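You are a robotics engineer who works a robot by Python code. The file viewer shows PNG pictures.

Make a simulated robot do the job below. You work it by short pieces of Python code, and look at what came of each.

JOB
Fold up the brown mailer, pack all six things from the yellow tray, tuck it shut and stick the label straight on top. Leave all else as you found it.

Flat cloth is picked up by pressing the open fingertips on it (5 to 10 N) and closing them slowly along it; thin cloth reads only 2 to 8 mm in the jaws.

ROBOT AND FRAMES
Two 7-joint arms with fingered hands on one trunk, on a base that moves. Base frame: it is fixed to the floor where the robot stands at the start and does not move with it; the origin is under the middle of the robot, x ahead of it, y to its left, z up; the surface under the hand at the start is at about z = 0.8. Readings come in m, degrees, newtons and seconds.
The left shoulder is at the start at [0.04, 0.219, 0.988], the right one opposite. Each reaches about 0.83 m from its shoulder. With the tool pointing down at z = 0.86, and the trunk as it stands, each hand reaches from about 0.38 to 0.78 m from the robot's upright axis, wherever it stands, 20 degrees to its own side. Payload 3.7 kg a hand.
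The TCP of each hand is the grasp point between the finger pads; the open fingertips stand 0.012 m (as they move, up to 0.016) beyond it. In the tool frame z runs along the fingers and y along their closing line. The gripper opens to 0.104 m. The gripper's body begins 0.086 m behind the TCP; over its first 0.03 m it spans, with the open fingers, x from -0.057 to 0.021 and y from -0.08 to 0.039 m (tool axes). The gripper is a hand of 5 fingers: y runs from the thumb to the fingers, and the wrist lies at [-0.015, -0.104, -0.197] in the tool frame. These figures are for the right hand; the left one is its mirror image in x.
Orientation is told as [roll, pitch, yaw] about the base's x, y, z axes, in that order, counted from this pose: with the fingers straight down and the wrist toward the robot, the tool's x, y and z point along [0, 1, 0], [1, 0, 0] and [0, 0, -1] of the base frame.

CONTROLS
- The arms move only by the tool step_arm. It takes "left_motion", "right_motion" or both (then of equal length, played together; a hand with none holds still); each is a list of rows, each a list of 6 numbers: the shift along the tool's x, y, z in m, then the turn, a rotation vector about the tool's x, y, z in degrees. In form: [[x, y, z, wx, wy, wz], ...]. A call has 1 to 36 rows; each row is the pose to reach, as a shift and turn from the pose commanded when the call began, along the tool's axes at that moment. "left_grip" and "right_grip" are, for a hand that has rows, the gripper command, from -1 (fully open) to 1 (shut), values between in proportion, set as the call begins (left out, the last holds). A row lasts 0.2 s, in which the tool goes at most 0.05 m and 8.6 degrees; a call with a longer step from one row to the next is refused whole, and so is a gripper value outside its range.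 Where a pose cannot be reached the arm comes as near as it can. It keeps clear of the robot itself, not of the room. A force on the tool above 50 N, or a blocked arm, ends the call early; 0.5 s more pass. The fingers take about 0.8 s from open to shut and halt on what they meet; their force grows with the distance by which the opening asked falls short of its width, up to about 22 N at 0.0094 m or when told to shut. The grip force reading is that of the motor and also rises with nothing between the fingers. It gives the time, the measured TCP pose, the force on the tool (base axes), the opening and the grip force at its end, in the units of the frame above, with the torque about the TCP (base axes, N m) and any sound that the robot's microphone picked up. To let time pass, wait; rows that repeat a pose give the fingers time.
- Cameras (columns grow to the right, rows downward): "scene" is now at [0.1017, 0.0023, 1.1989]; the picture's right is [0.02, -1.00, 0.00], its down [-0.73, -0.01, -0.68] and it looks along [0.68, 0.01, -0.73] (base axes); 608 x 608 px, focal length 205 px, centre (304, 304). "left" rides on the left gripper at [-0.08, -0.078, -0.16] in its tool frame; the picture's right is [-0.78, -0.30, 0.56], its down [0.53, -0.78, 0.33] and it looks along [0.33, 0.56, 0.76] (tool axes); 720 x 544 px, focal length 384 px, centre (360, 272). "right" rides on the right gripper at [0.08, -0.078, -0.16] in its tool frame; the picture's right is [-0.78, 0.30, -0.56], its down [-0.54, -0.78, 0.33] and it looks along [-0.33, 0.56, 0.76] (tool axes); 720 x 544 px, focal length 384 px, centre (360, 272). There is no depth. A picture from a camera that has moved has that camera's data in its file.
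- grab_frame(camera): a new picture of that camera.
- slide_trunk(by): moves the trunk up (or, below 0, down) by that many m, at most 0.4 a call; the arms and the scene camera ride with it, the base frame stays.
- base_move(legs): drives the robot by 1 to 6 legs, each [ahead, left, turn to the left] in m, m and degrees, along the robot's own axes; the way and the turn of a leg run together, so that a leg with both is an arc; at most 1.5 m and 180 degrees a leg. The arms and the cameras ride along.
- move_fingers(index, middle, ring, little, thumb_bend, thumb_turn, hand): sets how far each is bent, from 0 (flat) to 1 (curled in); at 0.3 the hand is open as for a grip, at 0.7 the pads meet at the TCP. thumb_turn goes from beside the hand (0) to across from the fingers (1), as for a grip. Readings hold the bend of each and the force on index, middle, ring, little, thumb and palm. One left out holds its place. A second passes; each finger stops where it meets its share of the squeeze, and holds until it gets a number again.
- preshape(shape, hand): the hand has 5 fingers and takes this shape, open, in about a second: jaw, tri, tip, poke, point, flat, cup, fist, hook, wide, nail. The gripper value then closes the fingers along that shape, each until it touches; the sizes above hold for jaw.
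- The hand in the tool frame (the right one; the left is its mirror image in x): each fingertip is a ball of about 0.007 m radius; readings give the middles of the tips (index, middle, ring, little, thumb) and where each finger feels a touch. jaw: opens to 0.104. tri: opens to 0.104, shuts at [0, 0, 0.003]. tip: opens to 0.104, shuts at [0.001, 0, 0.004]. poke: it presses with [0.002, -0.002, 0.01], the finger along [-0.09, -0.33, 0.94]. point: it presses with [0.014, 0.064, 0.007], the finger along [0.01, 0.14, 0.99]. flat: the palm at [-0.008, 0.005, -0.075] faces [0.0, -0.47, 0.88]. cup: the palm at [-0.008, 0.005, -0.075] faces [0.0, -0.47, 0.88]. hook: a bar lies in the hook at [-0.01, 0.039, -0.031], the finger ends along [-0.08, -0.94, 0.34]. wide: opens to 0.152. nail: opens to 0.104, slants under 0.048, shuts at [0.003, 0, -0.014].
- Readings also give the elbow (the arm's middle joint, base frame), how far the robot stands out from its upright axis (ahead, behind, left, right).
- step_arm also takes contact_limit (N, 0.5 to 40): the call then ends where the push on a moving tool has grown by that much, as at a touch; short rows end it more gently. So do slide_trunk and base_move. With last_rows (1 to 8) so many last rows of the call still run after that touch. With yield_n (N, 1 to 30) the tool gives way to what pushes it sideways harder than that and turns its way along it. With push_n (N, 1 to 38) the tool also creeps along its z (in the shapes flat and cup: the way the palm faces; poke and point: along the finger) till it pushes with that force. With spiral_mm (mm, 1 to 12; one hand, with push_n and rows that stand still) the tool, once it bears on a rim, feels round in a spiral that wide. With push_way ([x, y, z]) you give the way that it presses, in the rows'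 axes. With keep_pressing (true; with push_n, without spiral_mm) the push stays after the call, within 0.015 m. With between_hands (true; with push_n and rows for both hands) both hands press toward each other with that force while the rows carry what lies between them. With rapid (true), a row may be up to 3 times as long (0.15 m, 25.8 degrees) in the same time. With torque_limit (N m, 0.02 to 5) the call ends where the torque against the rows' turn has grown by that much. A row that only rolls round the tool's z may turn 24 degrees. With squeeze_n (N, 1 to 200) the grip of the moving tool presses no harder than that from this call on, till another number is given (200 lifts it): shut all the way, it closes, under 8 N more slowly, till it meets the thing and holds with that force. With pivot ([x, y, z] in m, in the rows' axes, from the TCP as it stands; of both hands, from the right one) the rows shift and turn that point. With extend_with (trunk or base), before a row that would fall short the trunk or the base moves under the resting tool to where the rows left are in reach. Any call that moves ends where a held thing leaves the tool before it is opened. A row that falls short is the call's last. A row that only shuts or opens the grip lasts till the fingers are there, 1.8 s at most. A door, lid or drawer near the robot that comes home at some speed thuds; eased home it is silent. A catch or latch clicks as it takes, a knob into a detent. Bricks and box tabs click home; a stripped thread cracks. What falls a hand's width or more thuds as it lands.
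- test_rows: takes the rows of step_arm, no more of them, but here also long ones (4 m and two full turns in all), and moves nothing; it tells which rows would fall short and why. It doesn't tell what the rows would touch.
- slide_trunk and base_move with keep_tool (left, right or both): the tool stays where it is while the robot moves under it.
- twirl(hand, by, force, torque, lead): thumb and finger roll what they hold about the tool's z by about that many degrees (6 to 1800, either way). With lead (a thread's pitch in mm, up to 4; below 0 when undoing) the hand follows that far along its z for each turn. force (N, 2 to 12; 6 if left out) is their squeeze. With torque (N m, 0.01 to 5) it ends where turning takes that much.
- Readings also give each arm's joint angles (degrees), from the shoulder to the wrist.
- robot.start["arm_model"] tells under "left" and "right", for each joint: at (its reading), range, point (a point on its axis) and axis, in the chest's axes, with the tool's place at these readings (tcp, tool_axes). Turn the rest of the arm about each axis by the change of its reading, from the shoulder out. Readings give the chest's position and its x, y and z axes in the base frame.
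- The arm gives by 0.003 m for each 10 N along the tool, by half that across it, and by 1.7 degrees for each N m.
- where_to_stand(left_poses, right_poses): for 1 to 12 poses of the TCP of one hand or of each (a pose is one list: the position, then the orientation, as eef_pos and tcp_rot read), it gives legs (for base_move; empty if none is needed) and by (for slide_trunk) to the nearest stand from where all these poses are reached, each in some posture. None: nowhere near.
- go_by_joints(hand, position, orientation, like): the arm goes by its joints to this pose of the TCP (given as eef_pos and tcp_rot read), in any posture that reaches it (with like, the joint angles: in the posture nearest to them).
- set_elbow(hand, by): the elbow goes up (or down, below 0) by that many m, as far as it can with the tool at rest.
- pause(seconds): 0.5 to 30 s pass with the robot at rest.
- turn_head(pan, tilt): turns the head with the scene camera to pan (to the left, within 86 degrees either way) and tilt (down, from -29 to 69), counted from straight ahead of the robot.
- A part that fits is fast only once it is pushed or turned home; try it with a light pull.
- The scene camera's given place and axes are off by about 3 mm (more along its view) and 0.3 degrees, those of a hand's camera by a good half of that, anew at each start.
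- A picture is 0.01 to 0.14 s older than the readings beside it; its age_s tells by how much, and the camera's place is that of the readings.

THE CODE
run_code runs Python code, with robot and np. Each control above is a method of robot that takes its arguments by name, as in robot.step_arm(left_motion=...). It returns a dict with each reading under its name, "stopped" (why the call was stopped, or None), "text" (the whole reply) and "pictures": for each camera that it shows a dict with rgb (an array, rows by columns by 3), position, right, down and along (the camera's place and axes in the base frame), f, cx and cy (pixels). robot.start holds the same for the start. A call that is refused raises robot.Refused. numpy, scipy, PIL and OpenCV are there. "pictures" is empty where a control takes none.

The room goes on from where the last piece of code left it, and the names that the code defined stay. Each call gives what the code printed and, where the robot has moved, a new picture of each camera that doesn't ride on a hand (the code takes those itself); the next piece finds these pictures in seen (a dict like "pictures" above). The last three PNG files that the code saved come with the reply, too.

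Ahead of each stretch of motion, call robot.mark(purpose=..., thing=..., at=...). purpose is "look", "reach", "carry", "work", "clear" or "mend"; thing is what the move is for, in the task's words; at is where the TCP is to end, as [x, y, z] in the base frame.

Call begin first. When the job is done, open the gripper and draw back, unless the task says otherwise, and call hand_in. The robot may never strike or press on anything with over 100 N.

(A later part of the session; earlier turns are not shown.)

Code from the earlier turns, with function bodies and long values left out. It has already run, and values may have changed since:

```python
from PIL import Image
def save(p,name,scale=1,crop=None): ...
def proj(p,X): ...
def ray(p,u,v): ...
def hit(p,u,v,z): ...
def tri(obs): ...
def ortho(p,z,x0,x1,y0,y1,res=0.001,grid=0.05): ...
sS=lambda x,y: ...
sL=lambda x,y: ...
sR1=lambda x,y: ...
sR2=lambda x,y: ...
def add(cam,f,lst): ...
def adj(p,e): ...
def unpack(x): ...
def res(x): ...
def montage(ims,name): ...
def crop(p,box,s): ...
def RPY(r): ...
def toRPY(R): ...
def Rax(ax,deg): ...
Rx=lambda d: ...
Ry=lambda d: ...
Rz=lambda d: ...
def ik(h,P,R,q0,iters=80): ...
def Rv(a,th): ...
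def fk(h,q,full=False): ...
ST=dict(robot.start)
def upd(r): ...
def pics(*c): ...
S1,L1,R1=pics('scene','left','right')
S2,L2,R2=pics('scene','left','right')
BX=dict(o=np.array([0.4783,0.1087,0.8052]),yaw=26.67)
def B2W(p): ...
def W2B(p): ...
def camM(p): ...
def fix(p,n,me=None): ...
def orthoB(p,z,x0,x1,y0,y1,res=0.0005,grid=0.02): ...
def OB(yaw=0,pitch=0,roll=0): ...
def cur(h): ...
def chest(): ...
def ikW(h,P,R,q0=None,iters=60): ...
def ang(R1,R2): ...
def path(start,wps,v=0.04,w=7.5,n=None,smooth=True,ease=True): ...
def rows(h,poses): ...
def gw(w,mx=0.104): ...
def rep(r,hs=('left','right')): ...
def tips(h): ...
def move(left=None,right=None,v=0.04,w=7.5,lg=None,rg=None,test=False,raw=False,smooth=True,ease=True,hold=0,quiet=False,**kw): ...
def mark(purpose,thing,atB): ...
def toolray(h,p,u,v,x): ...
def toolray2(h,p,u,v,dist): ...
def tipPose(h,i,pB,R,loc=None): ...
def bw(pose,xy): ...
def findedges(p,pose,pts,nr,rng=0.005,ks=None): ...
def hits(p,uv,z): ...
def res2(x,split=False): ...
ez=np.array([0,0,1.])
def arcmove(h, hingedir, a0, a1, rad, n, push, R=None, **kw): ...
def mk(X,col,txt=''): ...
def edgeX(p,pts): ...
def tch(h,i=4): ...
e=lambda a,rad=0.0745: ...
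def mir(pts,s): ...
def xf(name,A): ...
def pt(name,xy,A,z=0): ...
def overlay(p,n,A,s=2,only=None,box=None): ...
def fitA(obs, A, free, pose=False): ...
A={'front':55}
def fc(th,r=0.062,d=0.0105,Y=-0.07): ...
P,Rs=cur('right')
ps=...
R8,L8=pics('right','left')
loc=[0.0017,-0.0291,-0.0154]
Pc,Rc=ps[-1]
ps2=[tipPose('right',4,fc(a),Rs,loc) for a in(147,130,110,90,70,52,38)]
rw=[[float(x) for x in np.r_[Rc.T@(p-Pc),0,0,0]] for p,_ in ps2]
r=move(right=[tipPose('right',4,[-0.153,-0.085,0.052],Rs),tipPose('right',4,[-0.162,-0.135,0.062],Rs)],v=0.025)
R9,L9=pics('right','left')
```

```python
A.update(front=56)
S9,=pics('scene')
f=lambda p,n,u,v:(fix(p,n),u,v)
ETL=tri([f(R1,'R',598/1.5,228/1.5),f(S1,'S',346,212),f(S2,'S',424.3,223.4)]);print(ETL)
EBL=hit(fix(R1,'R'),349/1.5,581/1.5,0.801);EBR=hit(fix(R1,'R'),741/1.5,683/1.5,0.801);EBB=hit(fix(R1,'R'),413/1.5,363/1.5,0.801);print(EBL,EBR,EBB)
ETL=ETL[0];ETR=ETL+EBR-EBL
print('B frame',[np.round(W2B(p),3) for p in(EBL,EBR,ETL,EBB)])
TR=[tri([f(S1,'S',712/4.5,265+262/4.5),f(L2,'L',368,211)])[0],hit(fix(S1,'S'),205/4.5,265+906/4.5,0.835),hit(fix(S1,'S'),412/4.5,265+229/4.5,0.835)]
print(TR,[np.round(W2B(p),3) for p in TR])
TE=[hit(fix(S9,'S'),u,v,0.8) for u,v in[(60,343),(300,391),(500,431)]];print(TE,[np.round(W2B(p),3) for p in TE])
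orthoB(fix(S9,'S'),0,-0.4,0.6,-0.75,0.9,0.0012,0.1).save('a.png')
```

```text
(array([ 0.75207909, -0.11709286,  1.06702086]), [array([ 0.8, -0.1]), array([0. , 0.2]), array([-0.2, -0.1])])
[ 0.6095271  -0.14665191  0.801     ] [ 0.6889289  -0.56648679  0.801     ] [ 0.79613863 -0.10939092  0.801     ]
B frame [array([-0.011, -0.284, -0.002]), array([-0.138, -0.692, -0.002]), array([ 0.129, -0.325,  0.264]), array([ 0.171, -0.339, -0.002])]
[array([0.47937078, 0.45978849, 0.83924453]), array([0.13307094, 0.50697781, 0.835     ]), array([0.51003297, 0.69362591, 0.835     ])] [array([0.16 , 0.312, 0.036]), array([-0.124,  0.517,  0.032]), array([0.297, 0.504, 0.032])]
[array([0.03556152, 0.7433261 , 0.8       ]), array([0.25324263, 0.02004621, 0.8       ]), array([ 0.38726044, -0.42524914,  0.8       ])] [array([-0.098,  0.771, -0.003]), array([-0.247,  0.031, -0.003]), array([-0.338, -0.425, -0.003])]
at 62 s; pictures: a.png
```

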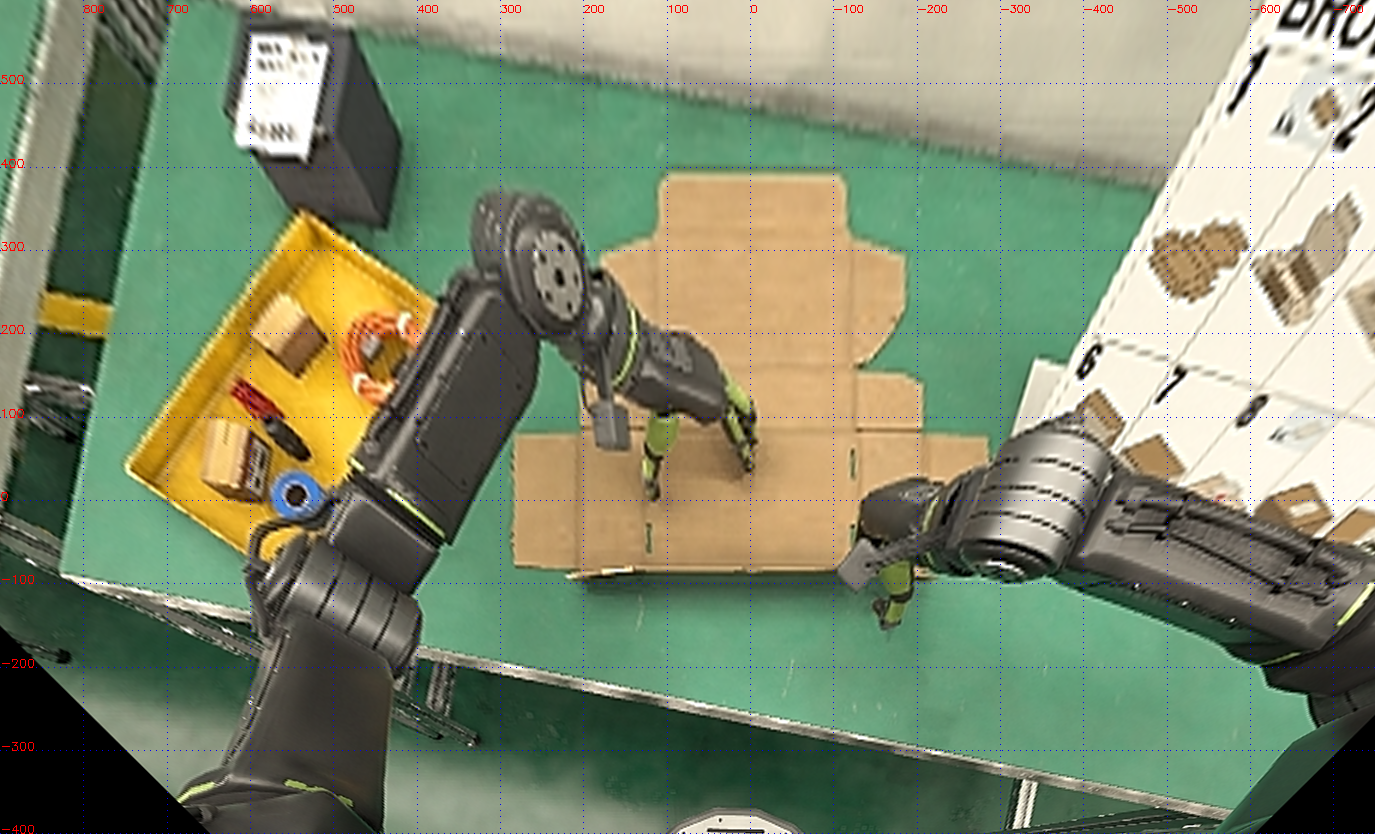

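```python
EQ=np.array([EBL+(EBR-EBL)*a+(ETL-EBL)*b for a in np.linspace(0,1,44) for b in np.linspace(0,1,31)])
def segd(Q,a,b):
    d=b-a;t=np.clip((Q-a)@d/max(d@d,1e-12),0,1);return np.linalg.norm(Q-a-t[:,None]*d,axis=1).min()
def caps(h,P,R,q):
    c,Ac=chest();_,_,pts,_=fk(h,q,True);pts=pts@Ac.T+c;m=np.array([1 if h=='right' else -1,1,1])
    T=lambda v:P+R@(np.array(v)*m)
    return {'upper':(pts[1],pts[3],0.06),'fore':(pts[3],pts[5],0.055),'wrist':(pts[5],T([-0.015,-0.045,-0.125]),0.042),'cam':(T([0.08,-0.08,-0.165]),T([0.02,-0.08,-0.17]),0.028),'palm':(T([0.0,0.015,-0.09]),T([-0.04,0.015,-0.09]),0.02)}
def check(h,poses,q=None,show=True):
    q=ST[h+'_joint angles'] if q is None else q;worst={}
    for P,R in poses:
        q,e,el=ikW(h,P,R,q)
        if e>1e-3: worst['ik']=max(worst.get('ik',0),round(e,3))
        for k,(a,b,r) in caps(h,P,R,q).items():
            worst['easel']=min(worst.get('easel',(9,'')),(round(segd(EQ,a,b)-r,3),k))
            worst['table']=min(worst.get('table',(9,'')),(round(min(a[2],b[2])-r-0.8,3),k))
    if show:print(h,worst,np.round(q))
    return q
THN=[0.0017,-0.0291,-0.0154]
def earp(Fa,ph,s=58,h=52,d=0.0115): return pt('feR',(-85-h,-125-s),dict(front=Fa,feR=ph),-d)
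W=[tipPose('right',4,[-0.150,-0.170,0.040],OB(20,-4),THN)]
for Fa,ph,yw in[(56,0,22),(72,18,27),(80,40,36),(75,70,50),(63,100,63),(56,120,71),(52,136,75)]:
    print(Fa,ph,np.round(earp(Fa,ph)*1000));W.append(tipPose('right',4,earp(Fa,ph),OB(yw,-10),THN))
check('right',W);move(right=W,v=0.018,test=True)
mark('work','right front ear: fold in',W2B(W[-1][0]))
ST_last=r=move(right=W,v=0.018)
print(np.round(tips('right')[4]*1000,1),tch('right'))
R9,L9=pics('right','left');montage([Image.fromarray(L9['rgb']),Image.fromarray(R9['rgb'])],'a.png')
```

```text
56 0 [-123. -183.   36.]
72 18 [ -93. -183.   51.]
80 40 [ -65. -176.   55.]
75 70 [ -49. -155.   62.]
63 100 [ -56. -125.   72.]
56 120 [ -68. -105.   73.]
52 136 [-79. -90.  69.]
right {'easel': (np.float64(0.108), 'palm'), 'table': (np.float64(0.1), 'palm')} [ 73.  45. -85.  98. 102. -43. -35.]
15 rows: every row is in reach
right fingertips at the last pose, as now bent (base frame): [[0.45, 0.008, 0.917], [0.464, 0.014, 0.906], [0.481, 0.013, 0.913], [0.492, 0.014, 0.92], [0.459, -0.007, 0.87]]
   left_still pressing with : 16
   left_touch : [None, [0.0083, 0.0619, 0.0113], None, None, [-0.0032, -0.0623, 0.0079]]
   right_touch : [None, None, None, None, [0.0071, -0.0243, -0.0084]]
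   right joints allow a turn about the tool's z of : [180.0, -150.0]
R t=67.9 B [-67.4 -61.   56.9] rpy [ 0.  -9.8 75. ] F [ 0.1  0.  -0.5] w 0.0342 ff [0.0, 0.0, 0.0, 0.1, 0.7, 0.1]
[-75.8 -90.4  66.3] [6.6 4.3 6.1]
at 68 s; pictures: scene, a.png
```

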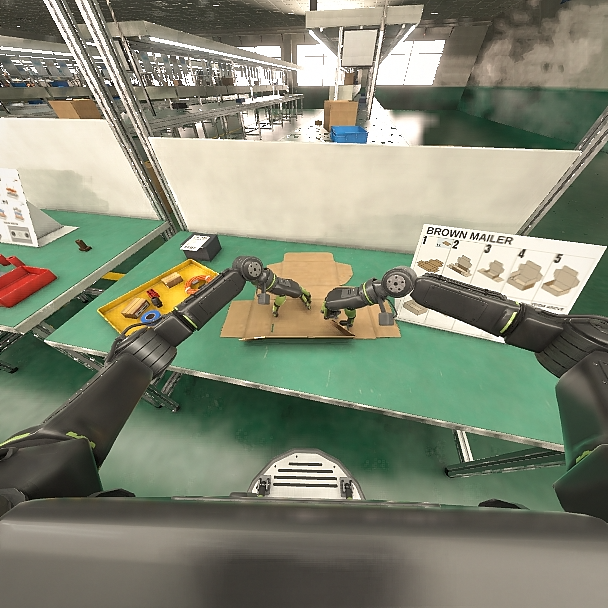

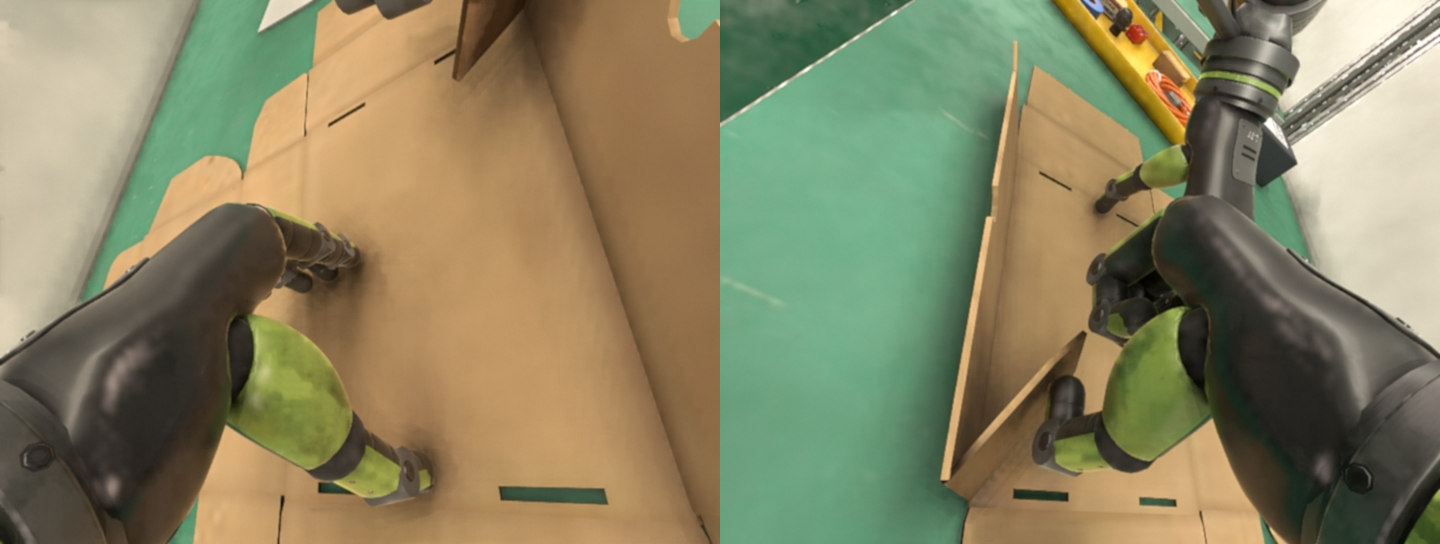

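```python
def withB(dx,dy,dyaw,fn):
    o,y=BX['o'].copy(),BX['yaw'];BX['o']=B2W([dx,dy,0]);BX['yaw']=y+dyaw
    try: fn()
    finally: BX['o'],BX['yaw']=o,y
def tst():
    q=check('right',[tipPose('right',4,[0.05,-0.2,0.1],OB(90,0),THN),tipPose('right',4,[0.115,-0.22,0.005],OB(108,5),THN),tipPose('right',4,[0.115,-0.18,0.07],OB(108,5),THN),tipPose('right',4,[0.115,-0.075,0.06],OB(108,5),THN)])
    check('right',[tipPose('right',4,[0.0,-0.25,0.1],OB(100,0),THN),tipPose('right',4,[0.0,-0.30,0.005],OB(108,5),THN),tipPose('right',4,[0.0,-0.26,0.08],OB(108,5),THN),tipPose('right',4,[0.0,-0.05,0.07],OB(108,5),THN)],q)
    check('right',[(B2W([0.0,-0.2,0.1]),OB(90,-25)),(B2W([0.0,-0.26,0.06]),OB(90,-45)),(B2W([0.0,-0.11,0.1]),OB(90,-55))],q)
    pts=[(-0.08,0.286),(0.08,0.286),(0.142,0.205),(0.294,0.183),(-0.085,0.128),(-0.085,-0.128),(-0.08,-0.286)]
    nT=np.array([0.957,0.291]);a,b=TR[0][:2],TR[1][:2];nr=np.array([b[1]-a[1],a[0]-b[0]]);nr/=np.linalg.norm(nr)
    print(' edge',[round(float((B2W([x,y,0])[:2]-TE[1][:2])@nT),3) for x,y in pts],'tray',[round(float(-(B2W([x,y,0])[:2]-a)@nr),3) for x,y in pts[:4]])
for c in[(-0.09,0.05,0),(-0.09,0.09,0),(-0.08,0.07,-12),(-0.10,0.06,-12),(-0.10,0.04,-18)]:
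    print(c);withB(*c,tst)
```

```text
(-0.09, 0.05, 0)
right {'easel': (np.float64(0.04), 'fore'), 'table': (np.float64(0.058), 'palm')} [ 79.   5. -83.  39. 111. -78. -80.]
right {'easel': (np.float64(0.072), 'fore'), 'table': (np.float64(0.058), 'palm')} [ 78.  20. -86.  83. 103. -67. -52.]
right {'easel': (np.float64(0.024), 'fore'), 'table': (np.float64(0.074), 'fore')} [ 45.  44. -58.  82. 156. -61. -99.]
 edge [0.016, 0.173, 0.25, 0.403, 0.042, 0.091, 0.127] tray [0.174, 0.08, 0.109, 0.038]
(-0.09, 0.09, 0)
right {'easel': (np.float64(0.076), 'fore'), 'table': (np.float64(0.058), 'palm')} [ 80.  -2. -84.  31. 110. -78. -81.]
right {'easel': (np.float64(0.082), 'fore'), 'table': (np.float64(0.058), 'palm')} [ 78.  14. -87.  79. 103. -66. -50.]
right {'easel': (np.float64(0.034), 'fore'), 'table': (np.float64(0.074), 'fore')} [ 45.  39. -58.  83. 152. -56. -96.]
 edge [0.008, 0.165, 0.242, 0.395, 0.034, 0.084, 0.119] tray [0.141, 0.048, 0.077, 0.006]
(-0.08, 0.07, -12)
right {'easel': (np.float64(0.054), 'fore'), 'table': (np.float64(0.058), 'palm')} [ 79.  11. -84.  51. 108. -70. -64.]
right {'easel': (np.float64(0.126), 'wrist'), 'table': (np.float64(0.058), 'palm')} [ 78.  19. -88.  85.  98. -61. -37.]
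right {'easel': (np.float64(0.105), 'fore'), 'table': (np.float64(0.074), 'fore')} [  38.   49.  -57.   98.  157.  -39. -101.]
 edge [0.08, 0.24, 0.301, 0.453, 0.073, 0.069, 0.072] tray [0.107, 0.043, 0.092, 0.05]
(-0.1, 0.06, -12)
right {'easel': (np.float64(0.06), 'fore'), 'table': (np.float64(0.058), 'palm')} [ 78.  17. -85.  61. 107. -68. -60.]
right {'easel': (np.float64(0.139), 'wrist'), 'table': (np.float64(0.058), 'palm')} [ 78.  22. -88.  91.  96. -60. -33.]
right {'easel': (np.float64(0.119), 'fore'), 'table': (np.float64(0.074), 'fore')} [  33.   51.  -54.  102.  156.  -39. -100.]
 edge [0.063, 0.223, 0.283, 0.435, 0.055, 0.051, 0.054] tray [0.127, 0.063, 0.112, 0.07]
(-0.1, 0.04, -18)
right {'easel': (np.float64(0.07), 'fore'), 'table': (np.float64(0.058), 'palm')} [ 78.  24. -86.  69. 105. -64. -52.]
right {'easel': (np.float64(0.161), 'wrist'), 'table': (np.float64(0.058), 'palm')} [ 79.  27. -89.  96.  93. -58. -26.]
right {'easel': (np.float64(0.157), 'fore'), 'table': (np.float64(0.074), 'fore')} [ 20.  52. -40. 108. 147. -35. -95.]
 edge [0.097, 0.256, 0.308, 0.456, 0.073, 0.043, 0.029] tray [0.125, 0.076, 0.134, 0.108]
at 68 s; pictures: none, as the robot has not moved
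```

```python
RW=[tipPose('right',4,[-0.055,-0.125,0.085],OB(80,-8),THN),tipPose('right',4,[-0.035,-0.165,0.115],OB(92,0),THN)]
P,R=cur('left')
LW=[(P+ez*0.012,R),(B2W([0.0,0.08,0.027]),OB(-75,1)),(B2W([-0.02,0.10,0.016]),OB(-80,1))]
mark('reach','brown mailer: new hold on the base',[-0.02,0.10,0.016])
r=move(LW,RW,v=0.02)
P,R=cur('left')
r=move(left=[(P-ez*0.003,R),(P-ez*0.005,R),(P-ez*0.005,R),(P-ez*0.005,R)],raw=True,push_n=8,keep_pressing=True)
R9,L9=pics('right','left');montage([Image.fromarray(L9['rgb']),Image.fromarray(R9['rgb'])],'a.png')
print(np.round(tips('left')*1000,1))
```

```text
left_touch : [None, [0.0121, 0.0637, 0.0114], None, None, None]
   left joints allow a turn about the tool's z of : [80.0, -120.0]
   right joints allow a turn about the tool's z of : [230.0, -120.0]
L t=70.7 B [-21.2  99.1  11.2] rpy [ -0.4   1.1 -79.8] F [ 3.4 -2.1  6.9] w 0.1036 ff [0.1, 7.1, 0.0, 0.0, 0.0, 0.0]
R t=70.7 B [ -34.3 -136.4  100.6] rpy [ 0.1  0.2 91.8] F [ 0.4  0.6 -1.1] w 0.0343 ff [0.0, 0.1, 0.1, 0.0, 0.0, 0.1]
   left_mean force : [2.97, -0.53, 9.84]
   left_still pressing with : 8
   left_touch : [None, [0.011, 0.0624, 0.0105], None, None, None]
   right_mean force : [0.12, -0.29, -0.23]
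   left joints allow a turn about the tool's z of : [80.0, -120.0]
L t=71.9 B [-22.2  96.9  12. ] rpy [ -0.3   0.7 -79.9] F [ 2.8 -1.5  8.7] w 0.1036 ff [0.1, 9.3, 0.1, 0.0, 0.0, 0.0]
[[-18.1  38.4   8. ]
 [ -0.6  39.6   6.4]
 [ 15.8  42.4  10.9]
 [ 29.5  48.6  30. ]
 [-32.7 155.5  10.7]]
at 72 s; pictures: scene, a.png
```

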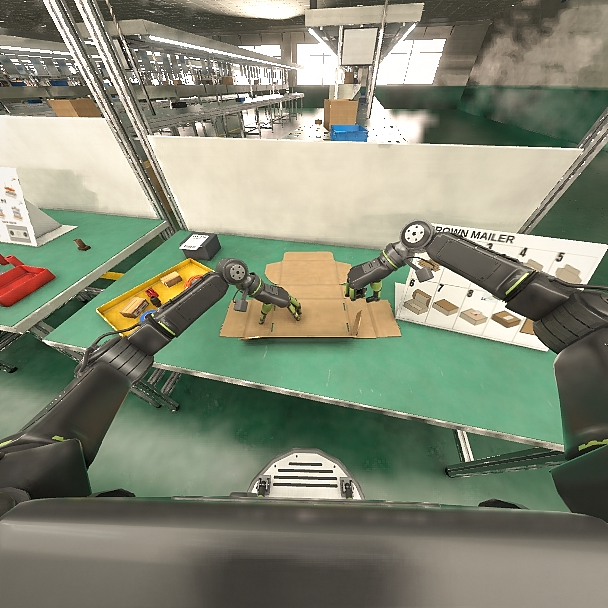

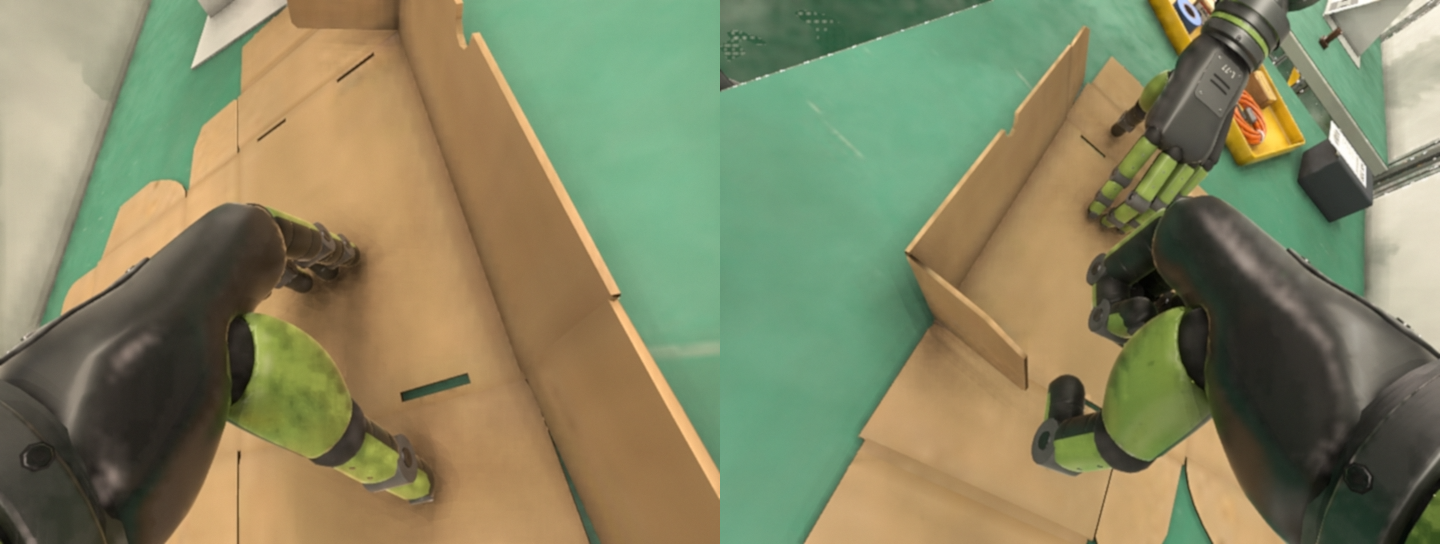

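```python
A.update(feR=85)
obs=[(R9,'R','front',(-159.5,-125),909-720,253),(R9,'R','feR',(-142,-205),1025-720,358),(R9,'R','feR',(-90,-205),1027-720,388),(R9,'R','feL',(-153.5,180),1085-720,28),(L9,'L','front',(-159.5,11),474,35),(L9,'L','front',(-159.5,125),612,297),
(L9,'L','base',(-61.5,122.15),469,378),(L9,'L','base',(-27.3,122.15),402,397),(L9,'L','base',(-61.5,-122.15),372,54),(L9,'L','base',(-27.3,-122.15),338,81),(L9,'L','base',(61.5,-122.15),259,139),(R9,'R','outR',(-85.5,-204),861-720,437)]
fitA(obs,A,['front','feR','feL'],pose=True)
montage([overlay(L9,'L',A,1.1),overlay(R9,'R',A,1.1)],'a.png')
```

```text
fit {'front': np.float64(60.1), 'feR': np.float64(71.8), 'feL': np.float64(-4.1)} {'o': array([0.48551917, 0.10872176, 0.803     ]), 'yaw': np.float64(27.92856931593244)} res [-1.2 -0.6  0.4 -1.2 -0.2  1.7  0.5 -2.2  0.1  1.5 -0.9 -1.8 -0.3  0.3
  0.3  0.2  1.9  1.5 -0.2  1.5 -0.7  2.8 -1.4 -0.7]
at 72 s; pictures: a.png
```

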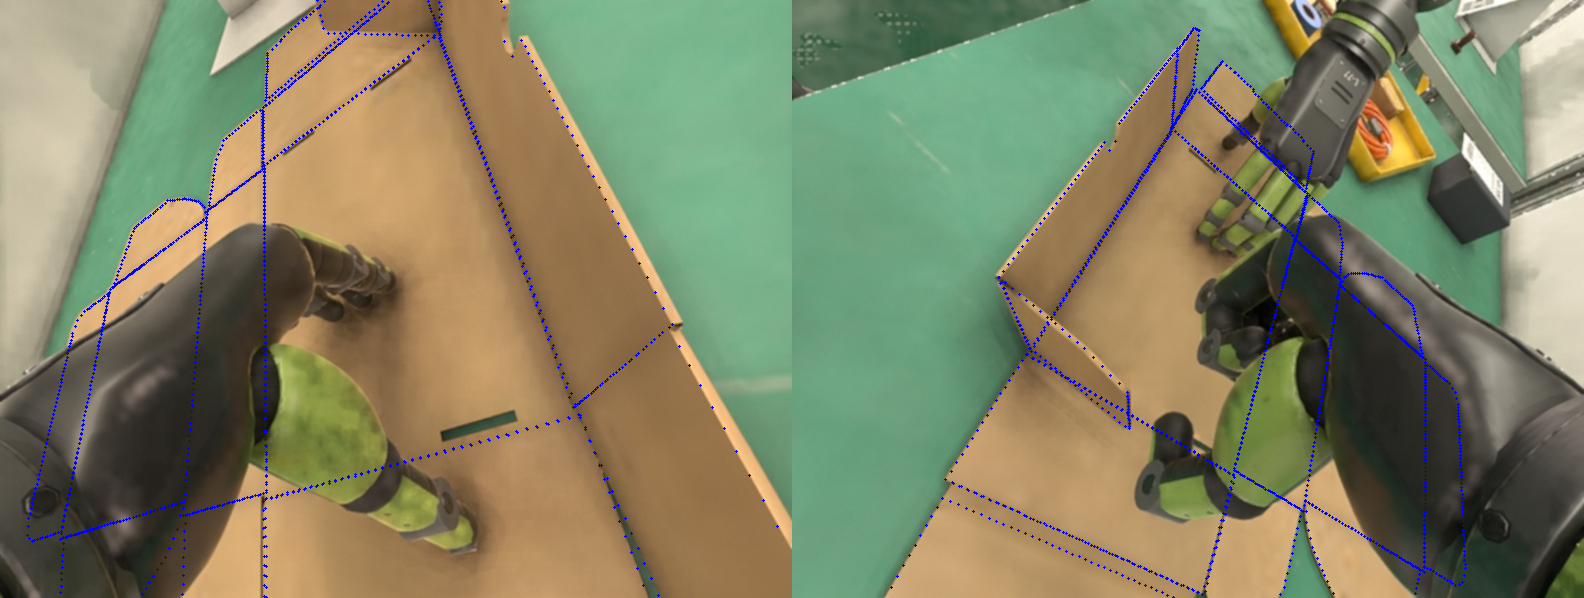

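```python
def rotabout(pose,c,Rm,t=0): return (c+Rm@(pose[0]-c)+t,Rm@pose[1])
P,R=cur('left');cm=B2W(tips('left')[1]);
p1=rotabout((P,R),cm,Rax(R[:,0],-2.2))
print('thumb z',W2B(p1[0]+p1[1]@np.array(ST['left_fingertips'][4]))[2])
if W2B(p1[0]+p1[1]@np.array(ST['left_fingertips'][4]))[2]>0.0107: p1=rotabout((P,R),cm,Rax(R[:,0],2.2))
print('thumb z',W2B(p1[0]+p1[1]@np.array(ST['left_fingertips'][4]))[2])
sh=B2W([-0.095,0.06,0])-BX['o'];dy=-11.5
fr=[0,0,0.05,0.15,0.3,0.45,0.6,0.75,0.87,0.96,1]
ps=[rotabout(p1,BX['o'],Rz(dy*k),sh*k) for k in fr]
mark('carry','brown mailer: slide it square to the bench',W2B(ps[-1][0]))
r=move(left=ps,raw=True,push_n=10,keep_pressing=True)
BX['o']=BX['o']+sh;BX['yaw']+=dy
R9,L9=pics('right','left');montage([overlay(L9,'L',A,1.1),overlay(R9,'R',A,1.1)],'a.png')
```

```text
thumb z 0.006126805654984024
thumb z 0.006126805654984024
   left_still pressing with : 10
   left_touch : [[-0.0085, 0.0649, 0.0047], [0.012, 0.0607, 0.0119], None, None, None]
   left joints allow a turn about the tool's z of : [140.0, -130.0]
L t=74.6 B [-94.8 161.3  10.5] rpy [ -0.4  -1.1 -90.7] F [ 5.1 -2.5  8.9] w 0.1017 ff [5.2, 7.3, 0.0, 0.0, 0.2, 0.0]
at 75 s; pictures: scene, a.png
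```

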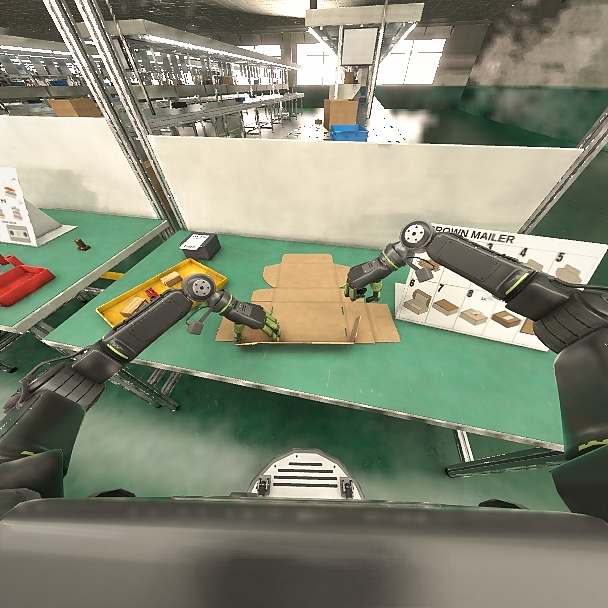

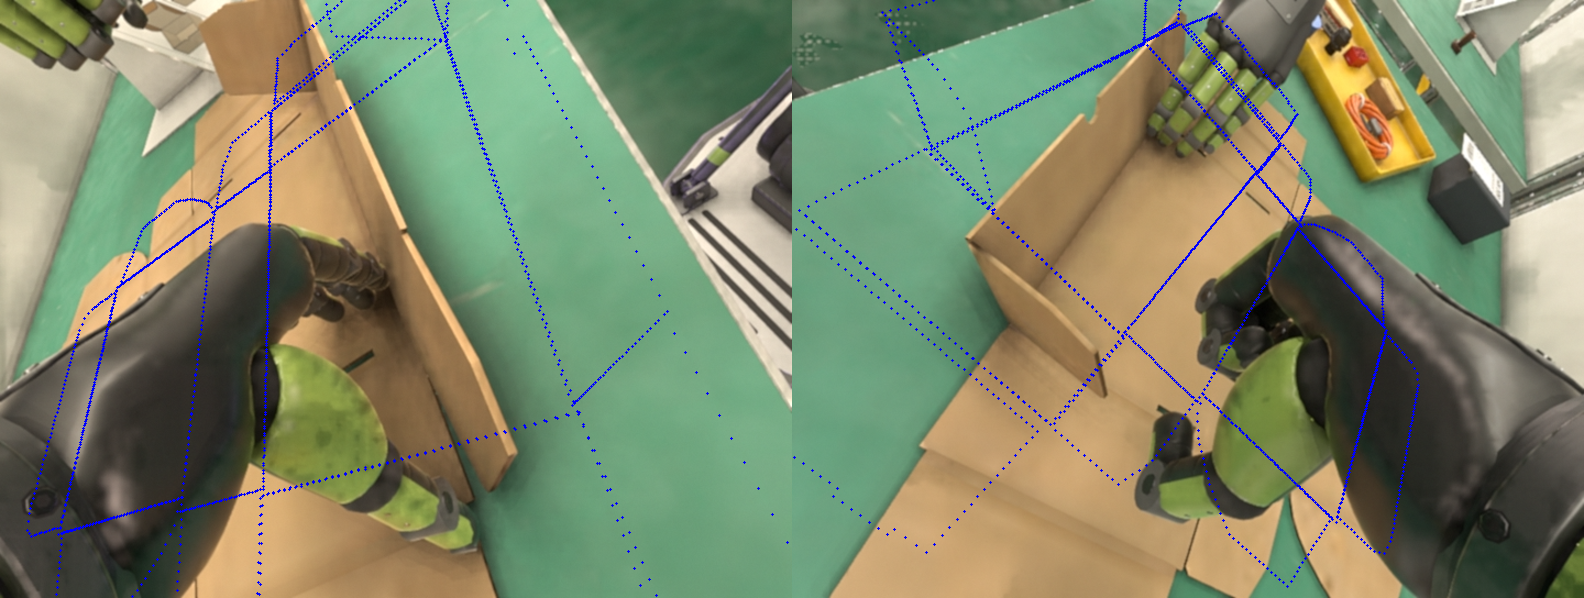

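```python
BX['o']=np.array([0.4755,0.107,0.803]);BX['yaw']=28
k=1/1.1
obs=[(R9,'R','front',(-159.5,-125),(969-792)*k,238*k),(R9,'R','feR',(-142,-205),(1100-792)*k,352*k),(R9,'R','feR',(-90,-205),(1105-792)*k,394*k),(R9,'R','outR',(-85.5,-204),(921-792)*k,446*k),(R9,'R','outR',(85.5,-204),(1187-792)*k,569*k),(R9,'R','base',(86,126),(1299-792)*k,185*k+0) if 0 else (R9,'R','base',(61.5,122.15),(1269-792)*k,212*k),(R9,'R','base',(27.3,122.15),(1247-792)*k,193*k),
(L9,'L','base',(-61.5,122.15),373*k,353*k),(L9,'L','front',(-159.5,125),403*k,230*k),(L9,'L','base',(-61.5,-122.15),300*k,113*k),(L9,'L','base',(27.3,-122.15),232*k,179*k)]
fitA(obs,A,['front','feR'],pose=True)
montage([overlay(L9,'L',A,1.1),overlay(R9,'R',A,1.1)],'a.png');rep({});print(np.round(tips('left')*1000,1))
```

```text
fit {'front': np.float64(58.3), 'feR': np.float64(71.8), 'feL': np.float64(-4.1)} {'o': array([0.46591861, 0.10831915, 0.803     ]), 'yaw': np.float64(27.55386235433761)} res [ 0.9  0.5 -1.6 -1.2  2.8  2.1  0.7 -0.3 -3.2  0.5  0.5  0.6 -0.9 -1.3
  1.  -0.  -0.3 -0.3  0.6  1.3  0.8  0.5]
L t=74.6 B [-78.3 151.9  10.5] rpy [ -0.4  -1.1 -90.4] F [ 5.1 -2.5  8.9] w 0.1017 ff [5.2, 7.3, 0.0, 0.0, 0.2, 0.0]
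R t=74.6 B [ -15.5 -144.4  100.4] rpy [ 0.1  0.2 92.3] F [ 0.2  0.6 -0.7] w 0.0343 ff [0.0, 0.0, 0.0, 0.0, 0.0, 0.0]
[[-83.1  91.    9.9]
 [-68.4  93.5   7.4]
 [-50.9  91.4  11.3]
 [-36.2  95.6  30.2]
 [-78.  211.4   7.4]]
at 75 s; pictures: a.png
```

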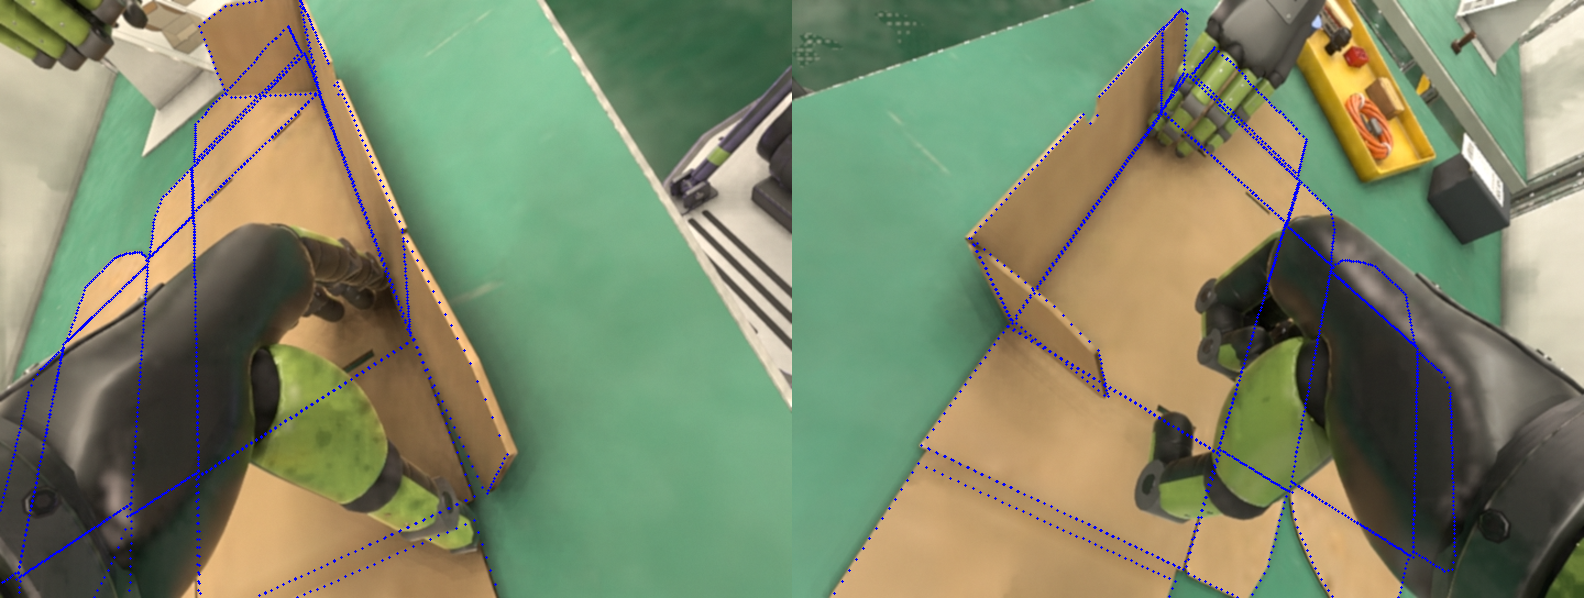

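```python
LW=[(B2W([-0.072,0.147,0.05]),OB(-86)),(B2W([-0.08,0.10,0.097]),OB(-48)),(B2W([-0.095,0.045,0.088]),OB(-6)),(B2W([-0.090,0.035,0.052]),OB(0))]
move(LW,test=True)
mark('mend','brown mailer: take it by the front wall',[-0.085,0.035,0.05])
r=move(LW,v=0.035)
r=move(left=[(B2W([-0.087,0.035,0.051]),OB(0)),(B2W([-0.085,0.035,0.05]),OB(0))],raw=True,hold=3,lg=1,squeeze_n=18)
print(np.round(tips('left')*1000,1))
R9,L9=pics('right','left');montage([overlay(L9,'L',dict(A,front=90),1.1),overlay(R9,'R',dict(A,front=90),1.1)],'a.png')
```

```text
14 rows: every row is in reach
left fingertips at the last pose, as now bent (base frame): [[0.421, 0.121, 0.844], [0.412, 0.132, 0.842], [0.406, 0.149, 0.846], [0.397, 0.161, 0.866], [0.312, 0.071, 0.845]]
   left joints allow a turn about the tool's z of : [240.0, -90.0]
L t=78.4 B [-93.4  37.2  43.7] rpy [ 1.3  1.  -0.6] F [-0.3 -0.2  0.2] w 0.1029 ff [0.0, 0.1, 0.1, 0.1, 0.0, 0.0]
   left_mean force : [-0.21, 0.03, -0.08]
   right_mean force : [-0.23, -0.12, -0.31]
   left joints allow a turn about the tool's z of : [240.0, -90.0]
L t=79.9 B [-86.   34.7  50.9] rpy [-0.2 -0.1 -0.1] F [-0.8  0.3 -0.3] w 0.0751 ff [0.0, 0.0, 0.1, 0.0, 0.2, 0.0]
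[[ -31.8   28.6   46.9]
 [ -47.    46.2   46.9]
 [ -47.3   62.    50.1]
 [ -49.6   77.    62.8]
 [-127.2   34.6   47.3]]
at 80 s; pictures: scene, a.png
```

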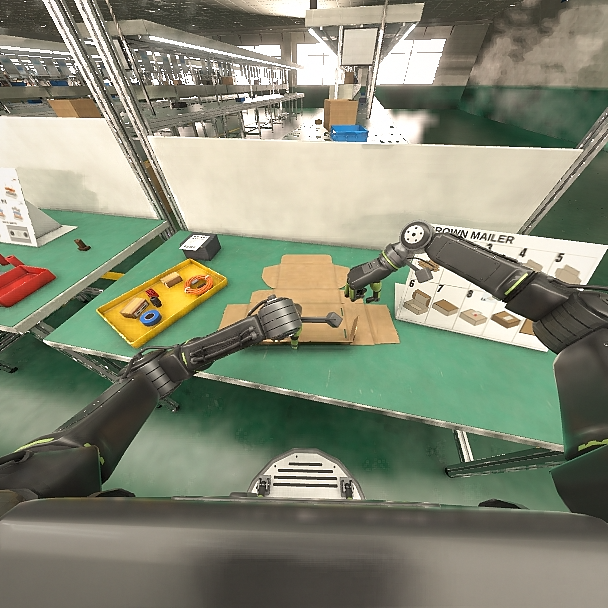

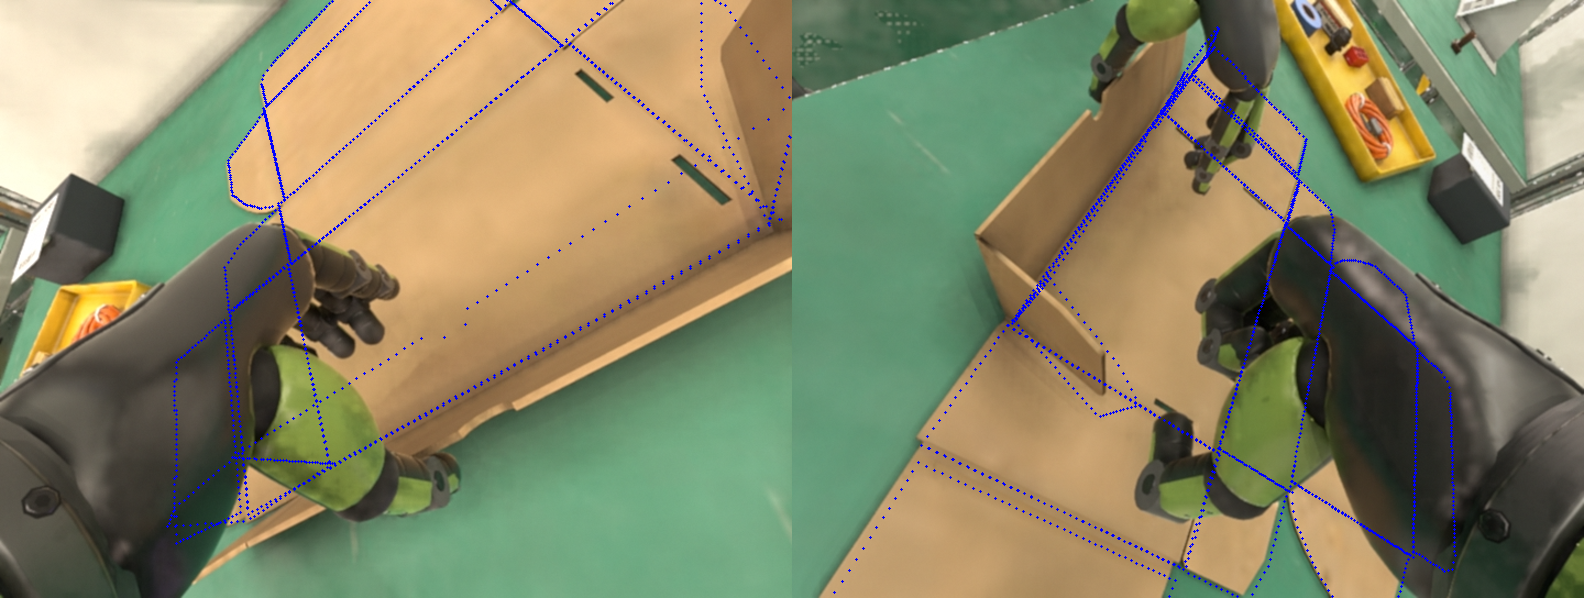

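```python
r=upd(robot.grab_frame(camera='left'));rep(r,['left']);print(np.round(tips('left')*1000,1),ST['left_bend'],ST['left_gripper_force']);print(r['text'][:600])
save(r['pictures']['left'],'a.png',1)
```

```text
taken : 
L t=79.9 B [-86.   34.7  50.9] rpy [-0.2 -0.1 -0.1] F [-0.8  0.3 -0.3] w 0.0751 ff [0.0, 0.0, 0.1, 0.0, 0.2, 0.0]
[[ -31.8   28.6   46.9]
 [ -47.    46.2   46.9]
 [ -47.3   62.    50.1]
 [ -49.6   77.    62.8]
 [-127.2   34.6   47.3]] [0.33, 0.45, 0.46, 0.5, 0.44, 0.99] 0.0
taken
at 82 s; pictures: a.png
```

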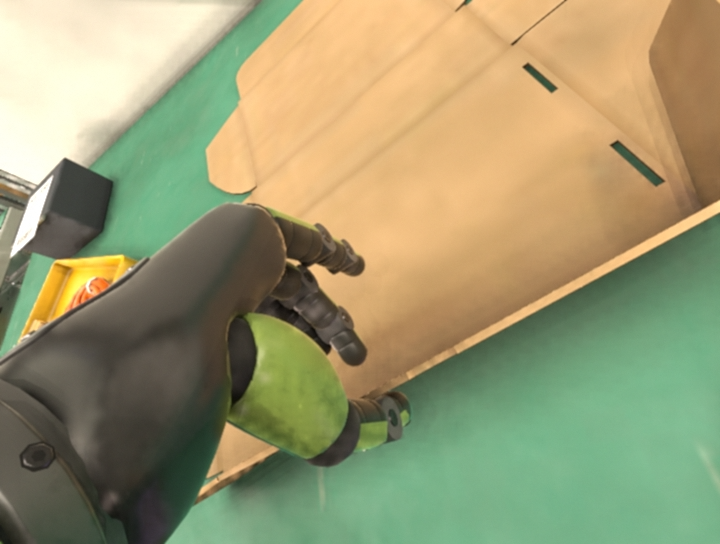

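```python
r=upd(robot.pause(seconds=0.8));rep(r,['left']);print(np.round(tips('left')*1000,1),ST['left_bend'],ST['left_gripper_force'])
R9,L9=pics('right','left');montage([overlay(L9,'L',dict(A,front=90),1.1),overlay(R9,'R',dict(A,front=90),1.1)],'a.png')
```

```text
left_mean force : [0.19, -0.29, -0.17]
   right_mean force : [-0.21, -0.2, -0.06]
L t=85.1 B [-86.   34.7  50.9] rpy [-0.2  0.  -0.3] F [-0.2  0.1 -0.5] w 0.0134 ff [0.1, 0.0, 0.1, 0.0, 0.0, 0.0]
[[ -79.6   28.8   45.5]
 [ -82.5   45.8   47.3]
 [ -82.5   62.6   50.7]
 [ -80.5   76.2   62.8]
 [-117.2   35.2   48.2]] [0.68, 0.71, 0.71, 0.71, 0.55, 1.0] 7.9
at 85 s; pictures: scene, a.png
```

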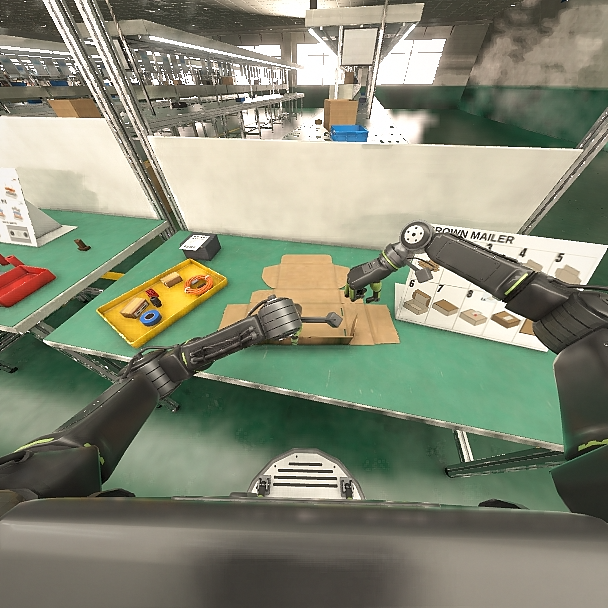

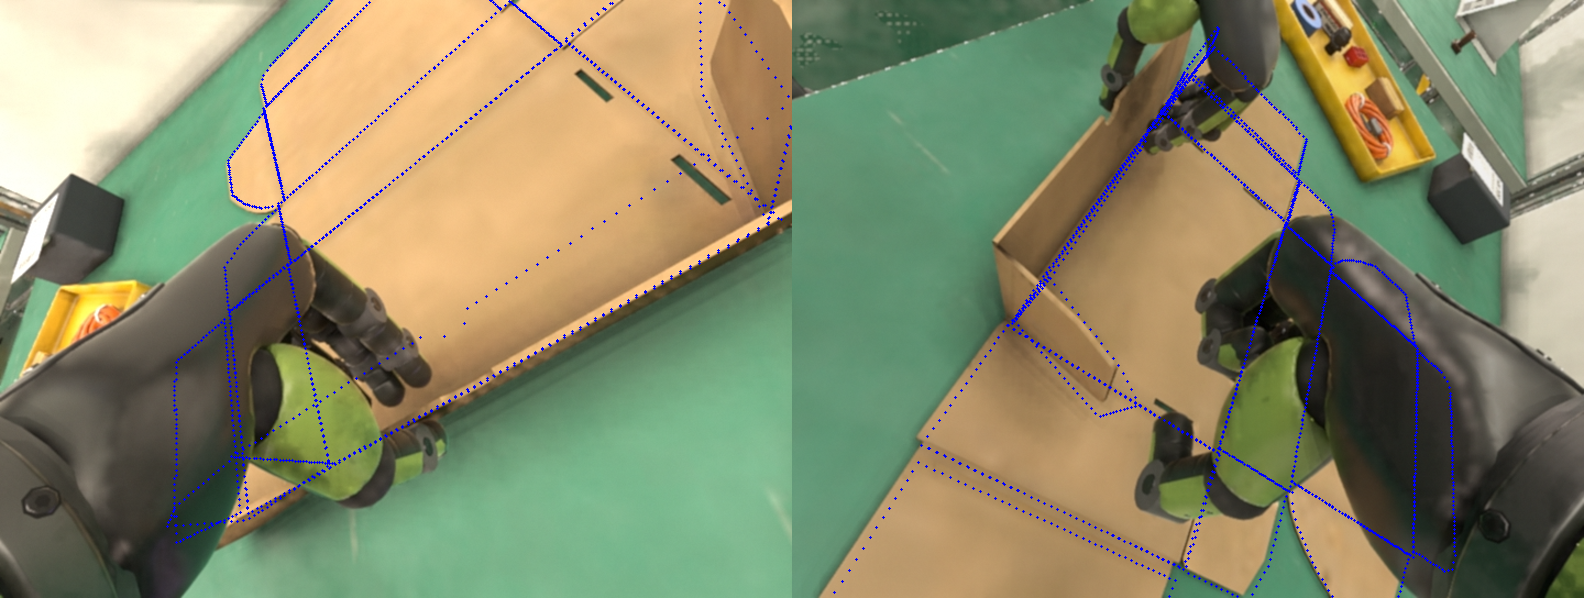

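```python
r=upd(robot.move_fingers(thumb_bend=0.8,hand='left'));rep(r,['left']);print(np.round(tips('left')*1000,1),ST['left_bend'],ST['left_gripper_force'])
R9,L9=pics('right','left');montage([overlay(L9,'L',dict(A,front=85),1.1),overlay(R9,'R',dict(A,front=85),1.1)],'a.png')
```

```text
left_mean force : [0.03, -0.49, 0.2]
   left_touch : [[-0.0039, -0.0054, 0.0024], [0.0123, -0.0052, 0.0043], [0.0277, -0.0073, 0.0024], None, [-0.0001, -0.0093, 0.0019]]
   right_mean force : [-0.01, 0.19, 0.13]
L t=86.3 B [-86.1  34.5  50.9] rpy [-0.2  0.  -0.3] F [-1.1 -0.1 -0.1] w 0.0001 ff [3.6, 3.7, 0.7, 0.1, 8.5, 0.1]
[[-86.2  30.1  48.6]
 [-86.2  47.2  47.9]
 [-86.1  62.7  49.6]
 [-83.6  76.8  62.3]
 [-99.8  34.9  47.6]] [0.72, 0.72, 0.71, 0.72, 0.66, 1.0] 8.2
at 86 s; pictures: scene, a.png
```

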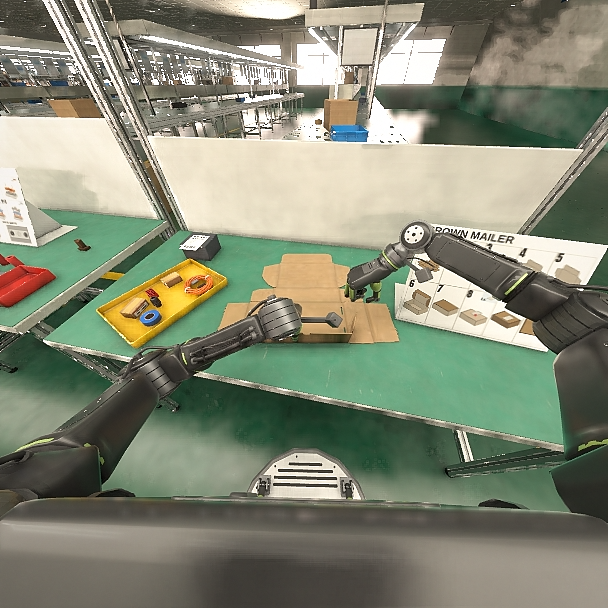

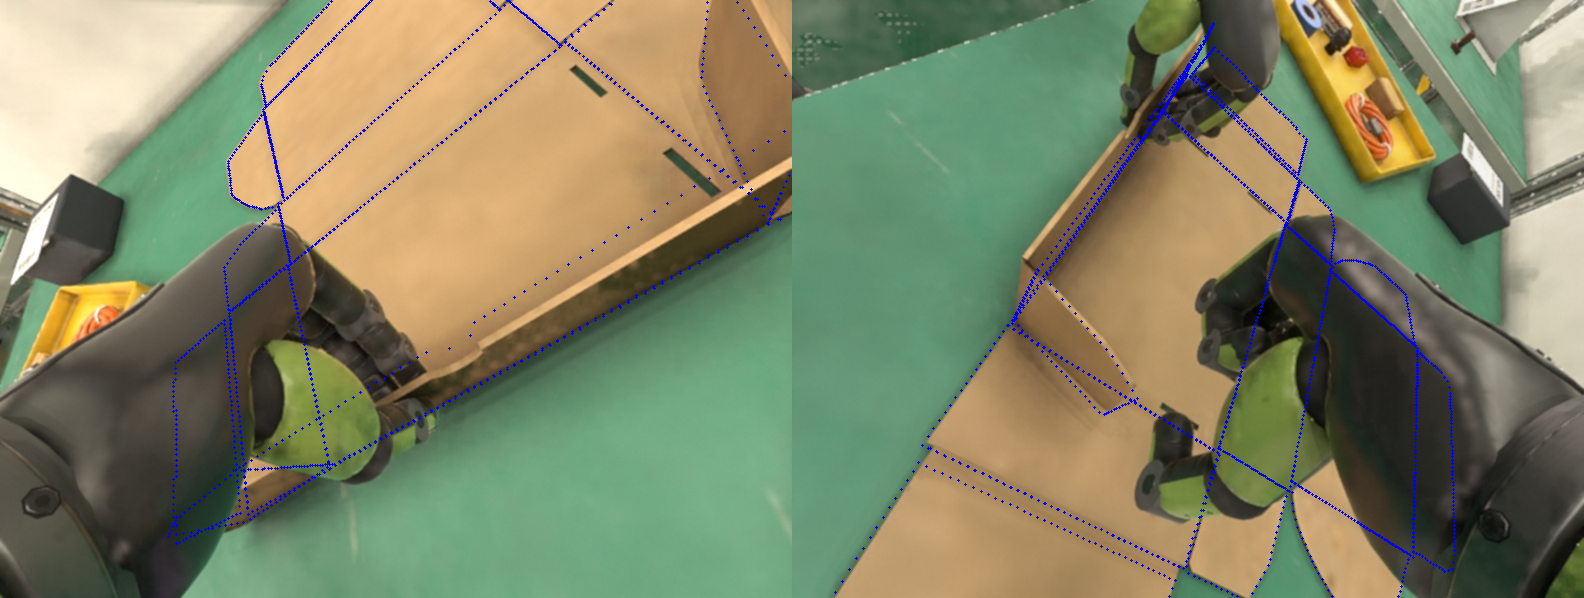

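```python
P,R=cur('left');o0=np.array([0.469,0.109,0.803]);sh=np.array([0.3735,0.117,0.803])-o0;dy=16.4-27.8
fr=[0.05,0.15,0.3,0.45,0.6,0.75,0.87,0.96,1]
ps=[rotabout((P+ez*0.002,R),o0,Rz(dy*k),sh*k) for k in fr]
mark('carry','brown mailer: slide it square to the bench',W2B(ps[-1][0]))
r=move(left=ps,raw=True)
BX['o']=o0+sh;BX['yaw']=16.4;A['front']=78
R9,L9=pics('right','left');montage([overlay(L9,'L',A,1.1),overlay(R9,'R',A,1.1)],'a.png')
```

```text
left_touch : [[-0.0044, -0.0039, 0.0023], [0.0125, -0.0046, 0.0035], None, None, [0.0003, -0.0082, 0.0022]]
   left joints allow a turn about the tool's z of : [250.0, -20.0]
L t=88.4 B [-156.7  103.7   52.4] rpy [ -0.4  -0.5 -11.2] F [ 0.8 -0.3  0.1] w 0.0001 ff [5.0, 3.8, 0.2, 0.1, 8.6, 0.0]
at 88 s; pictures: scene, a.png
```

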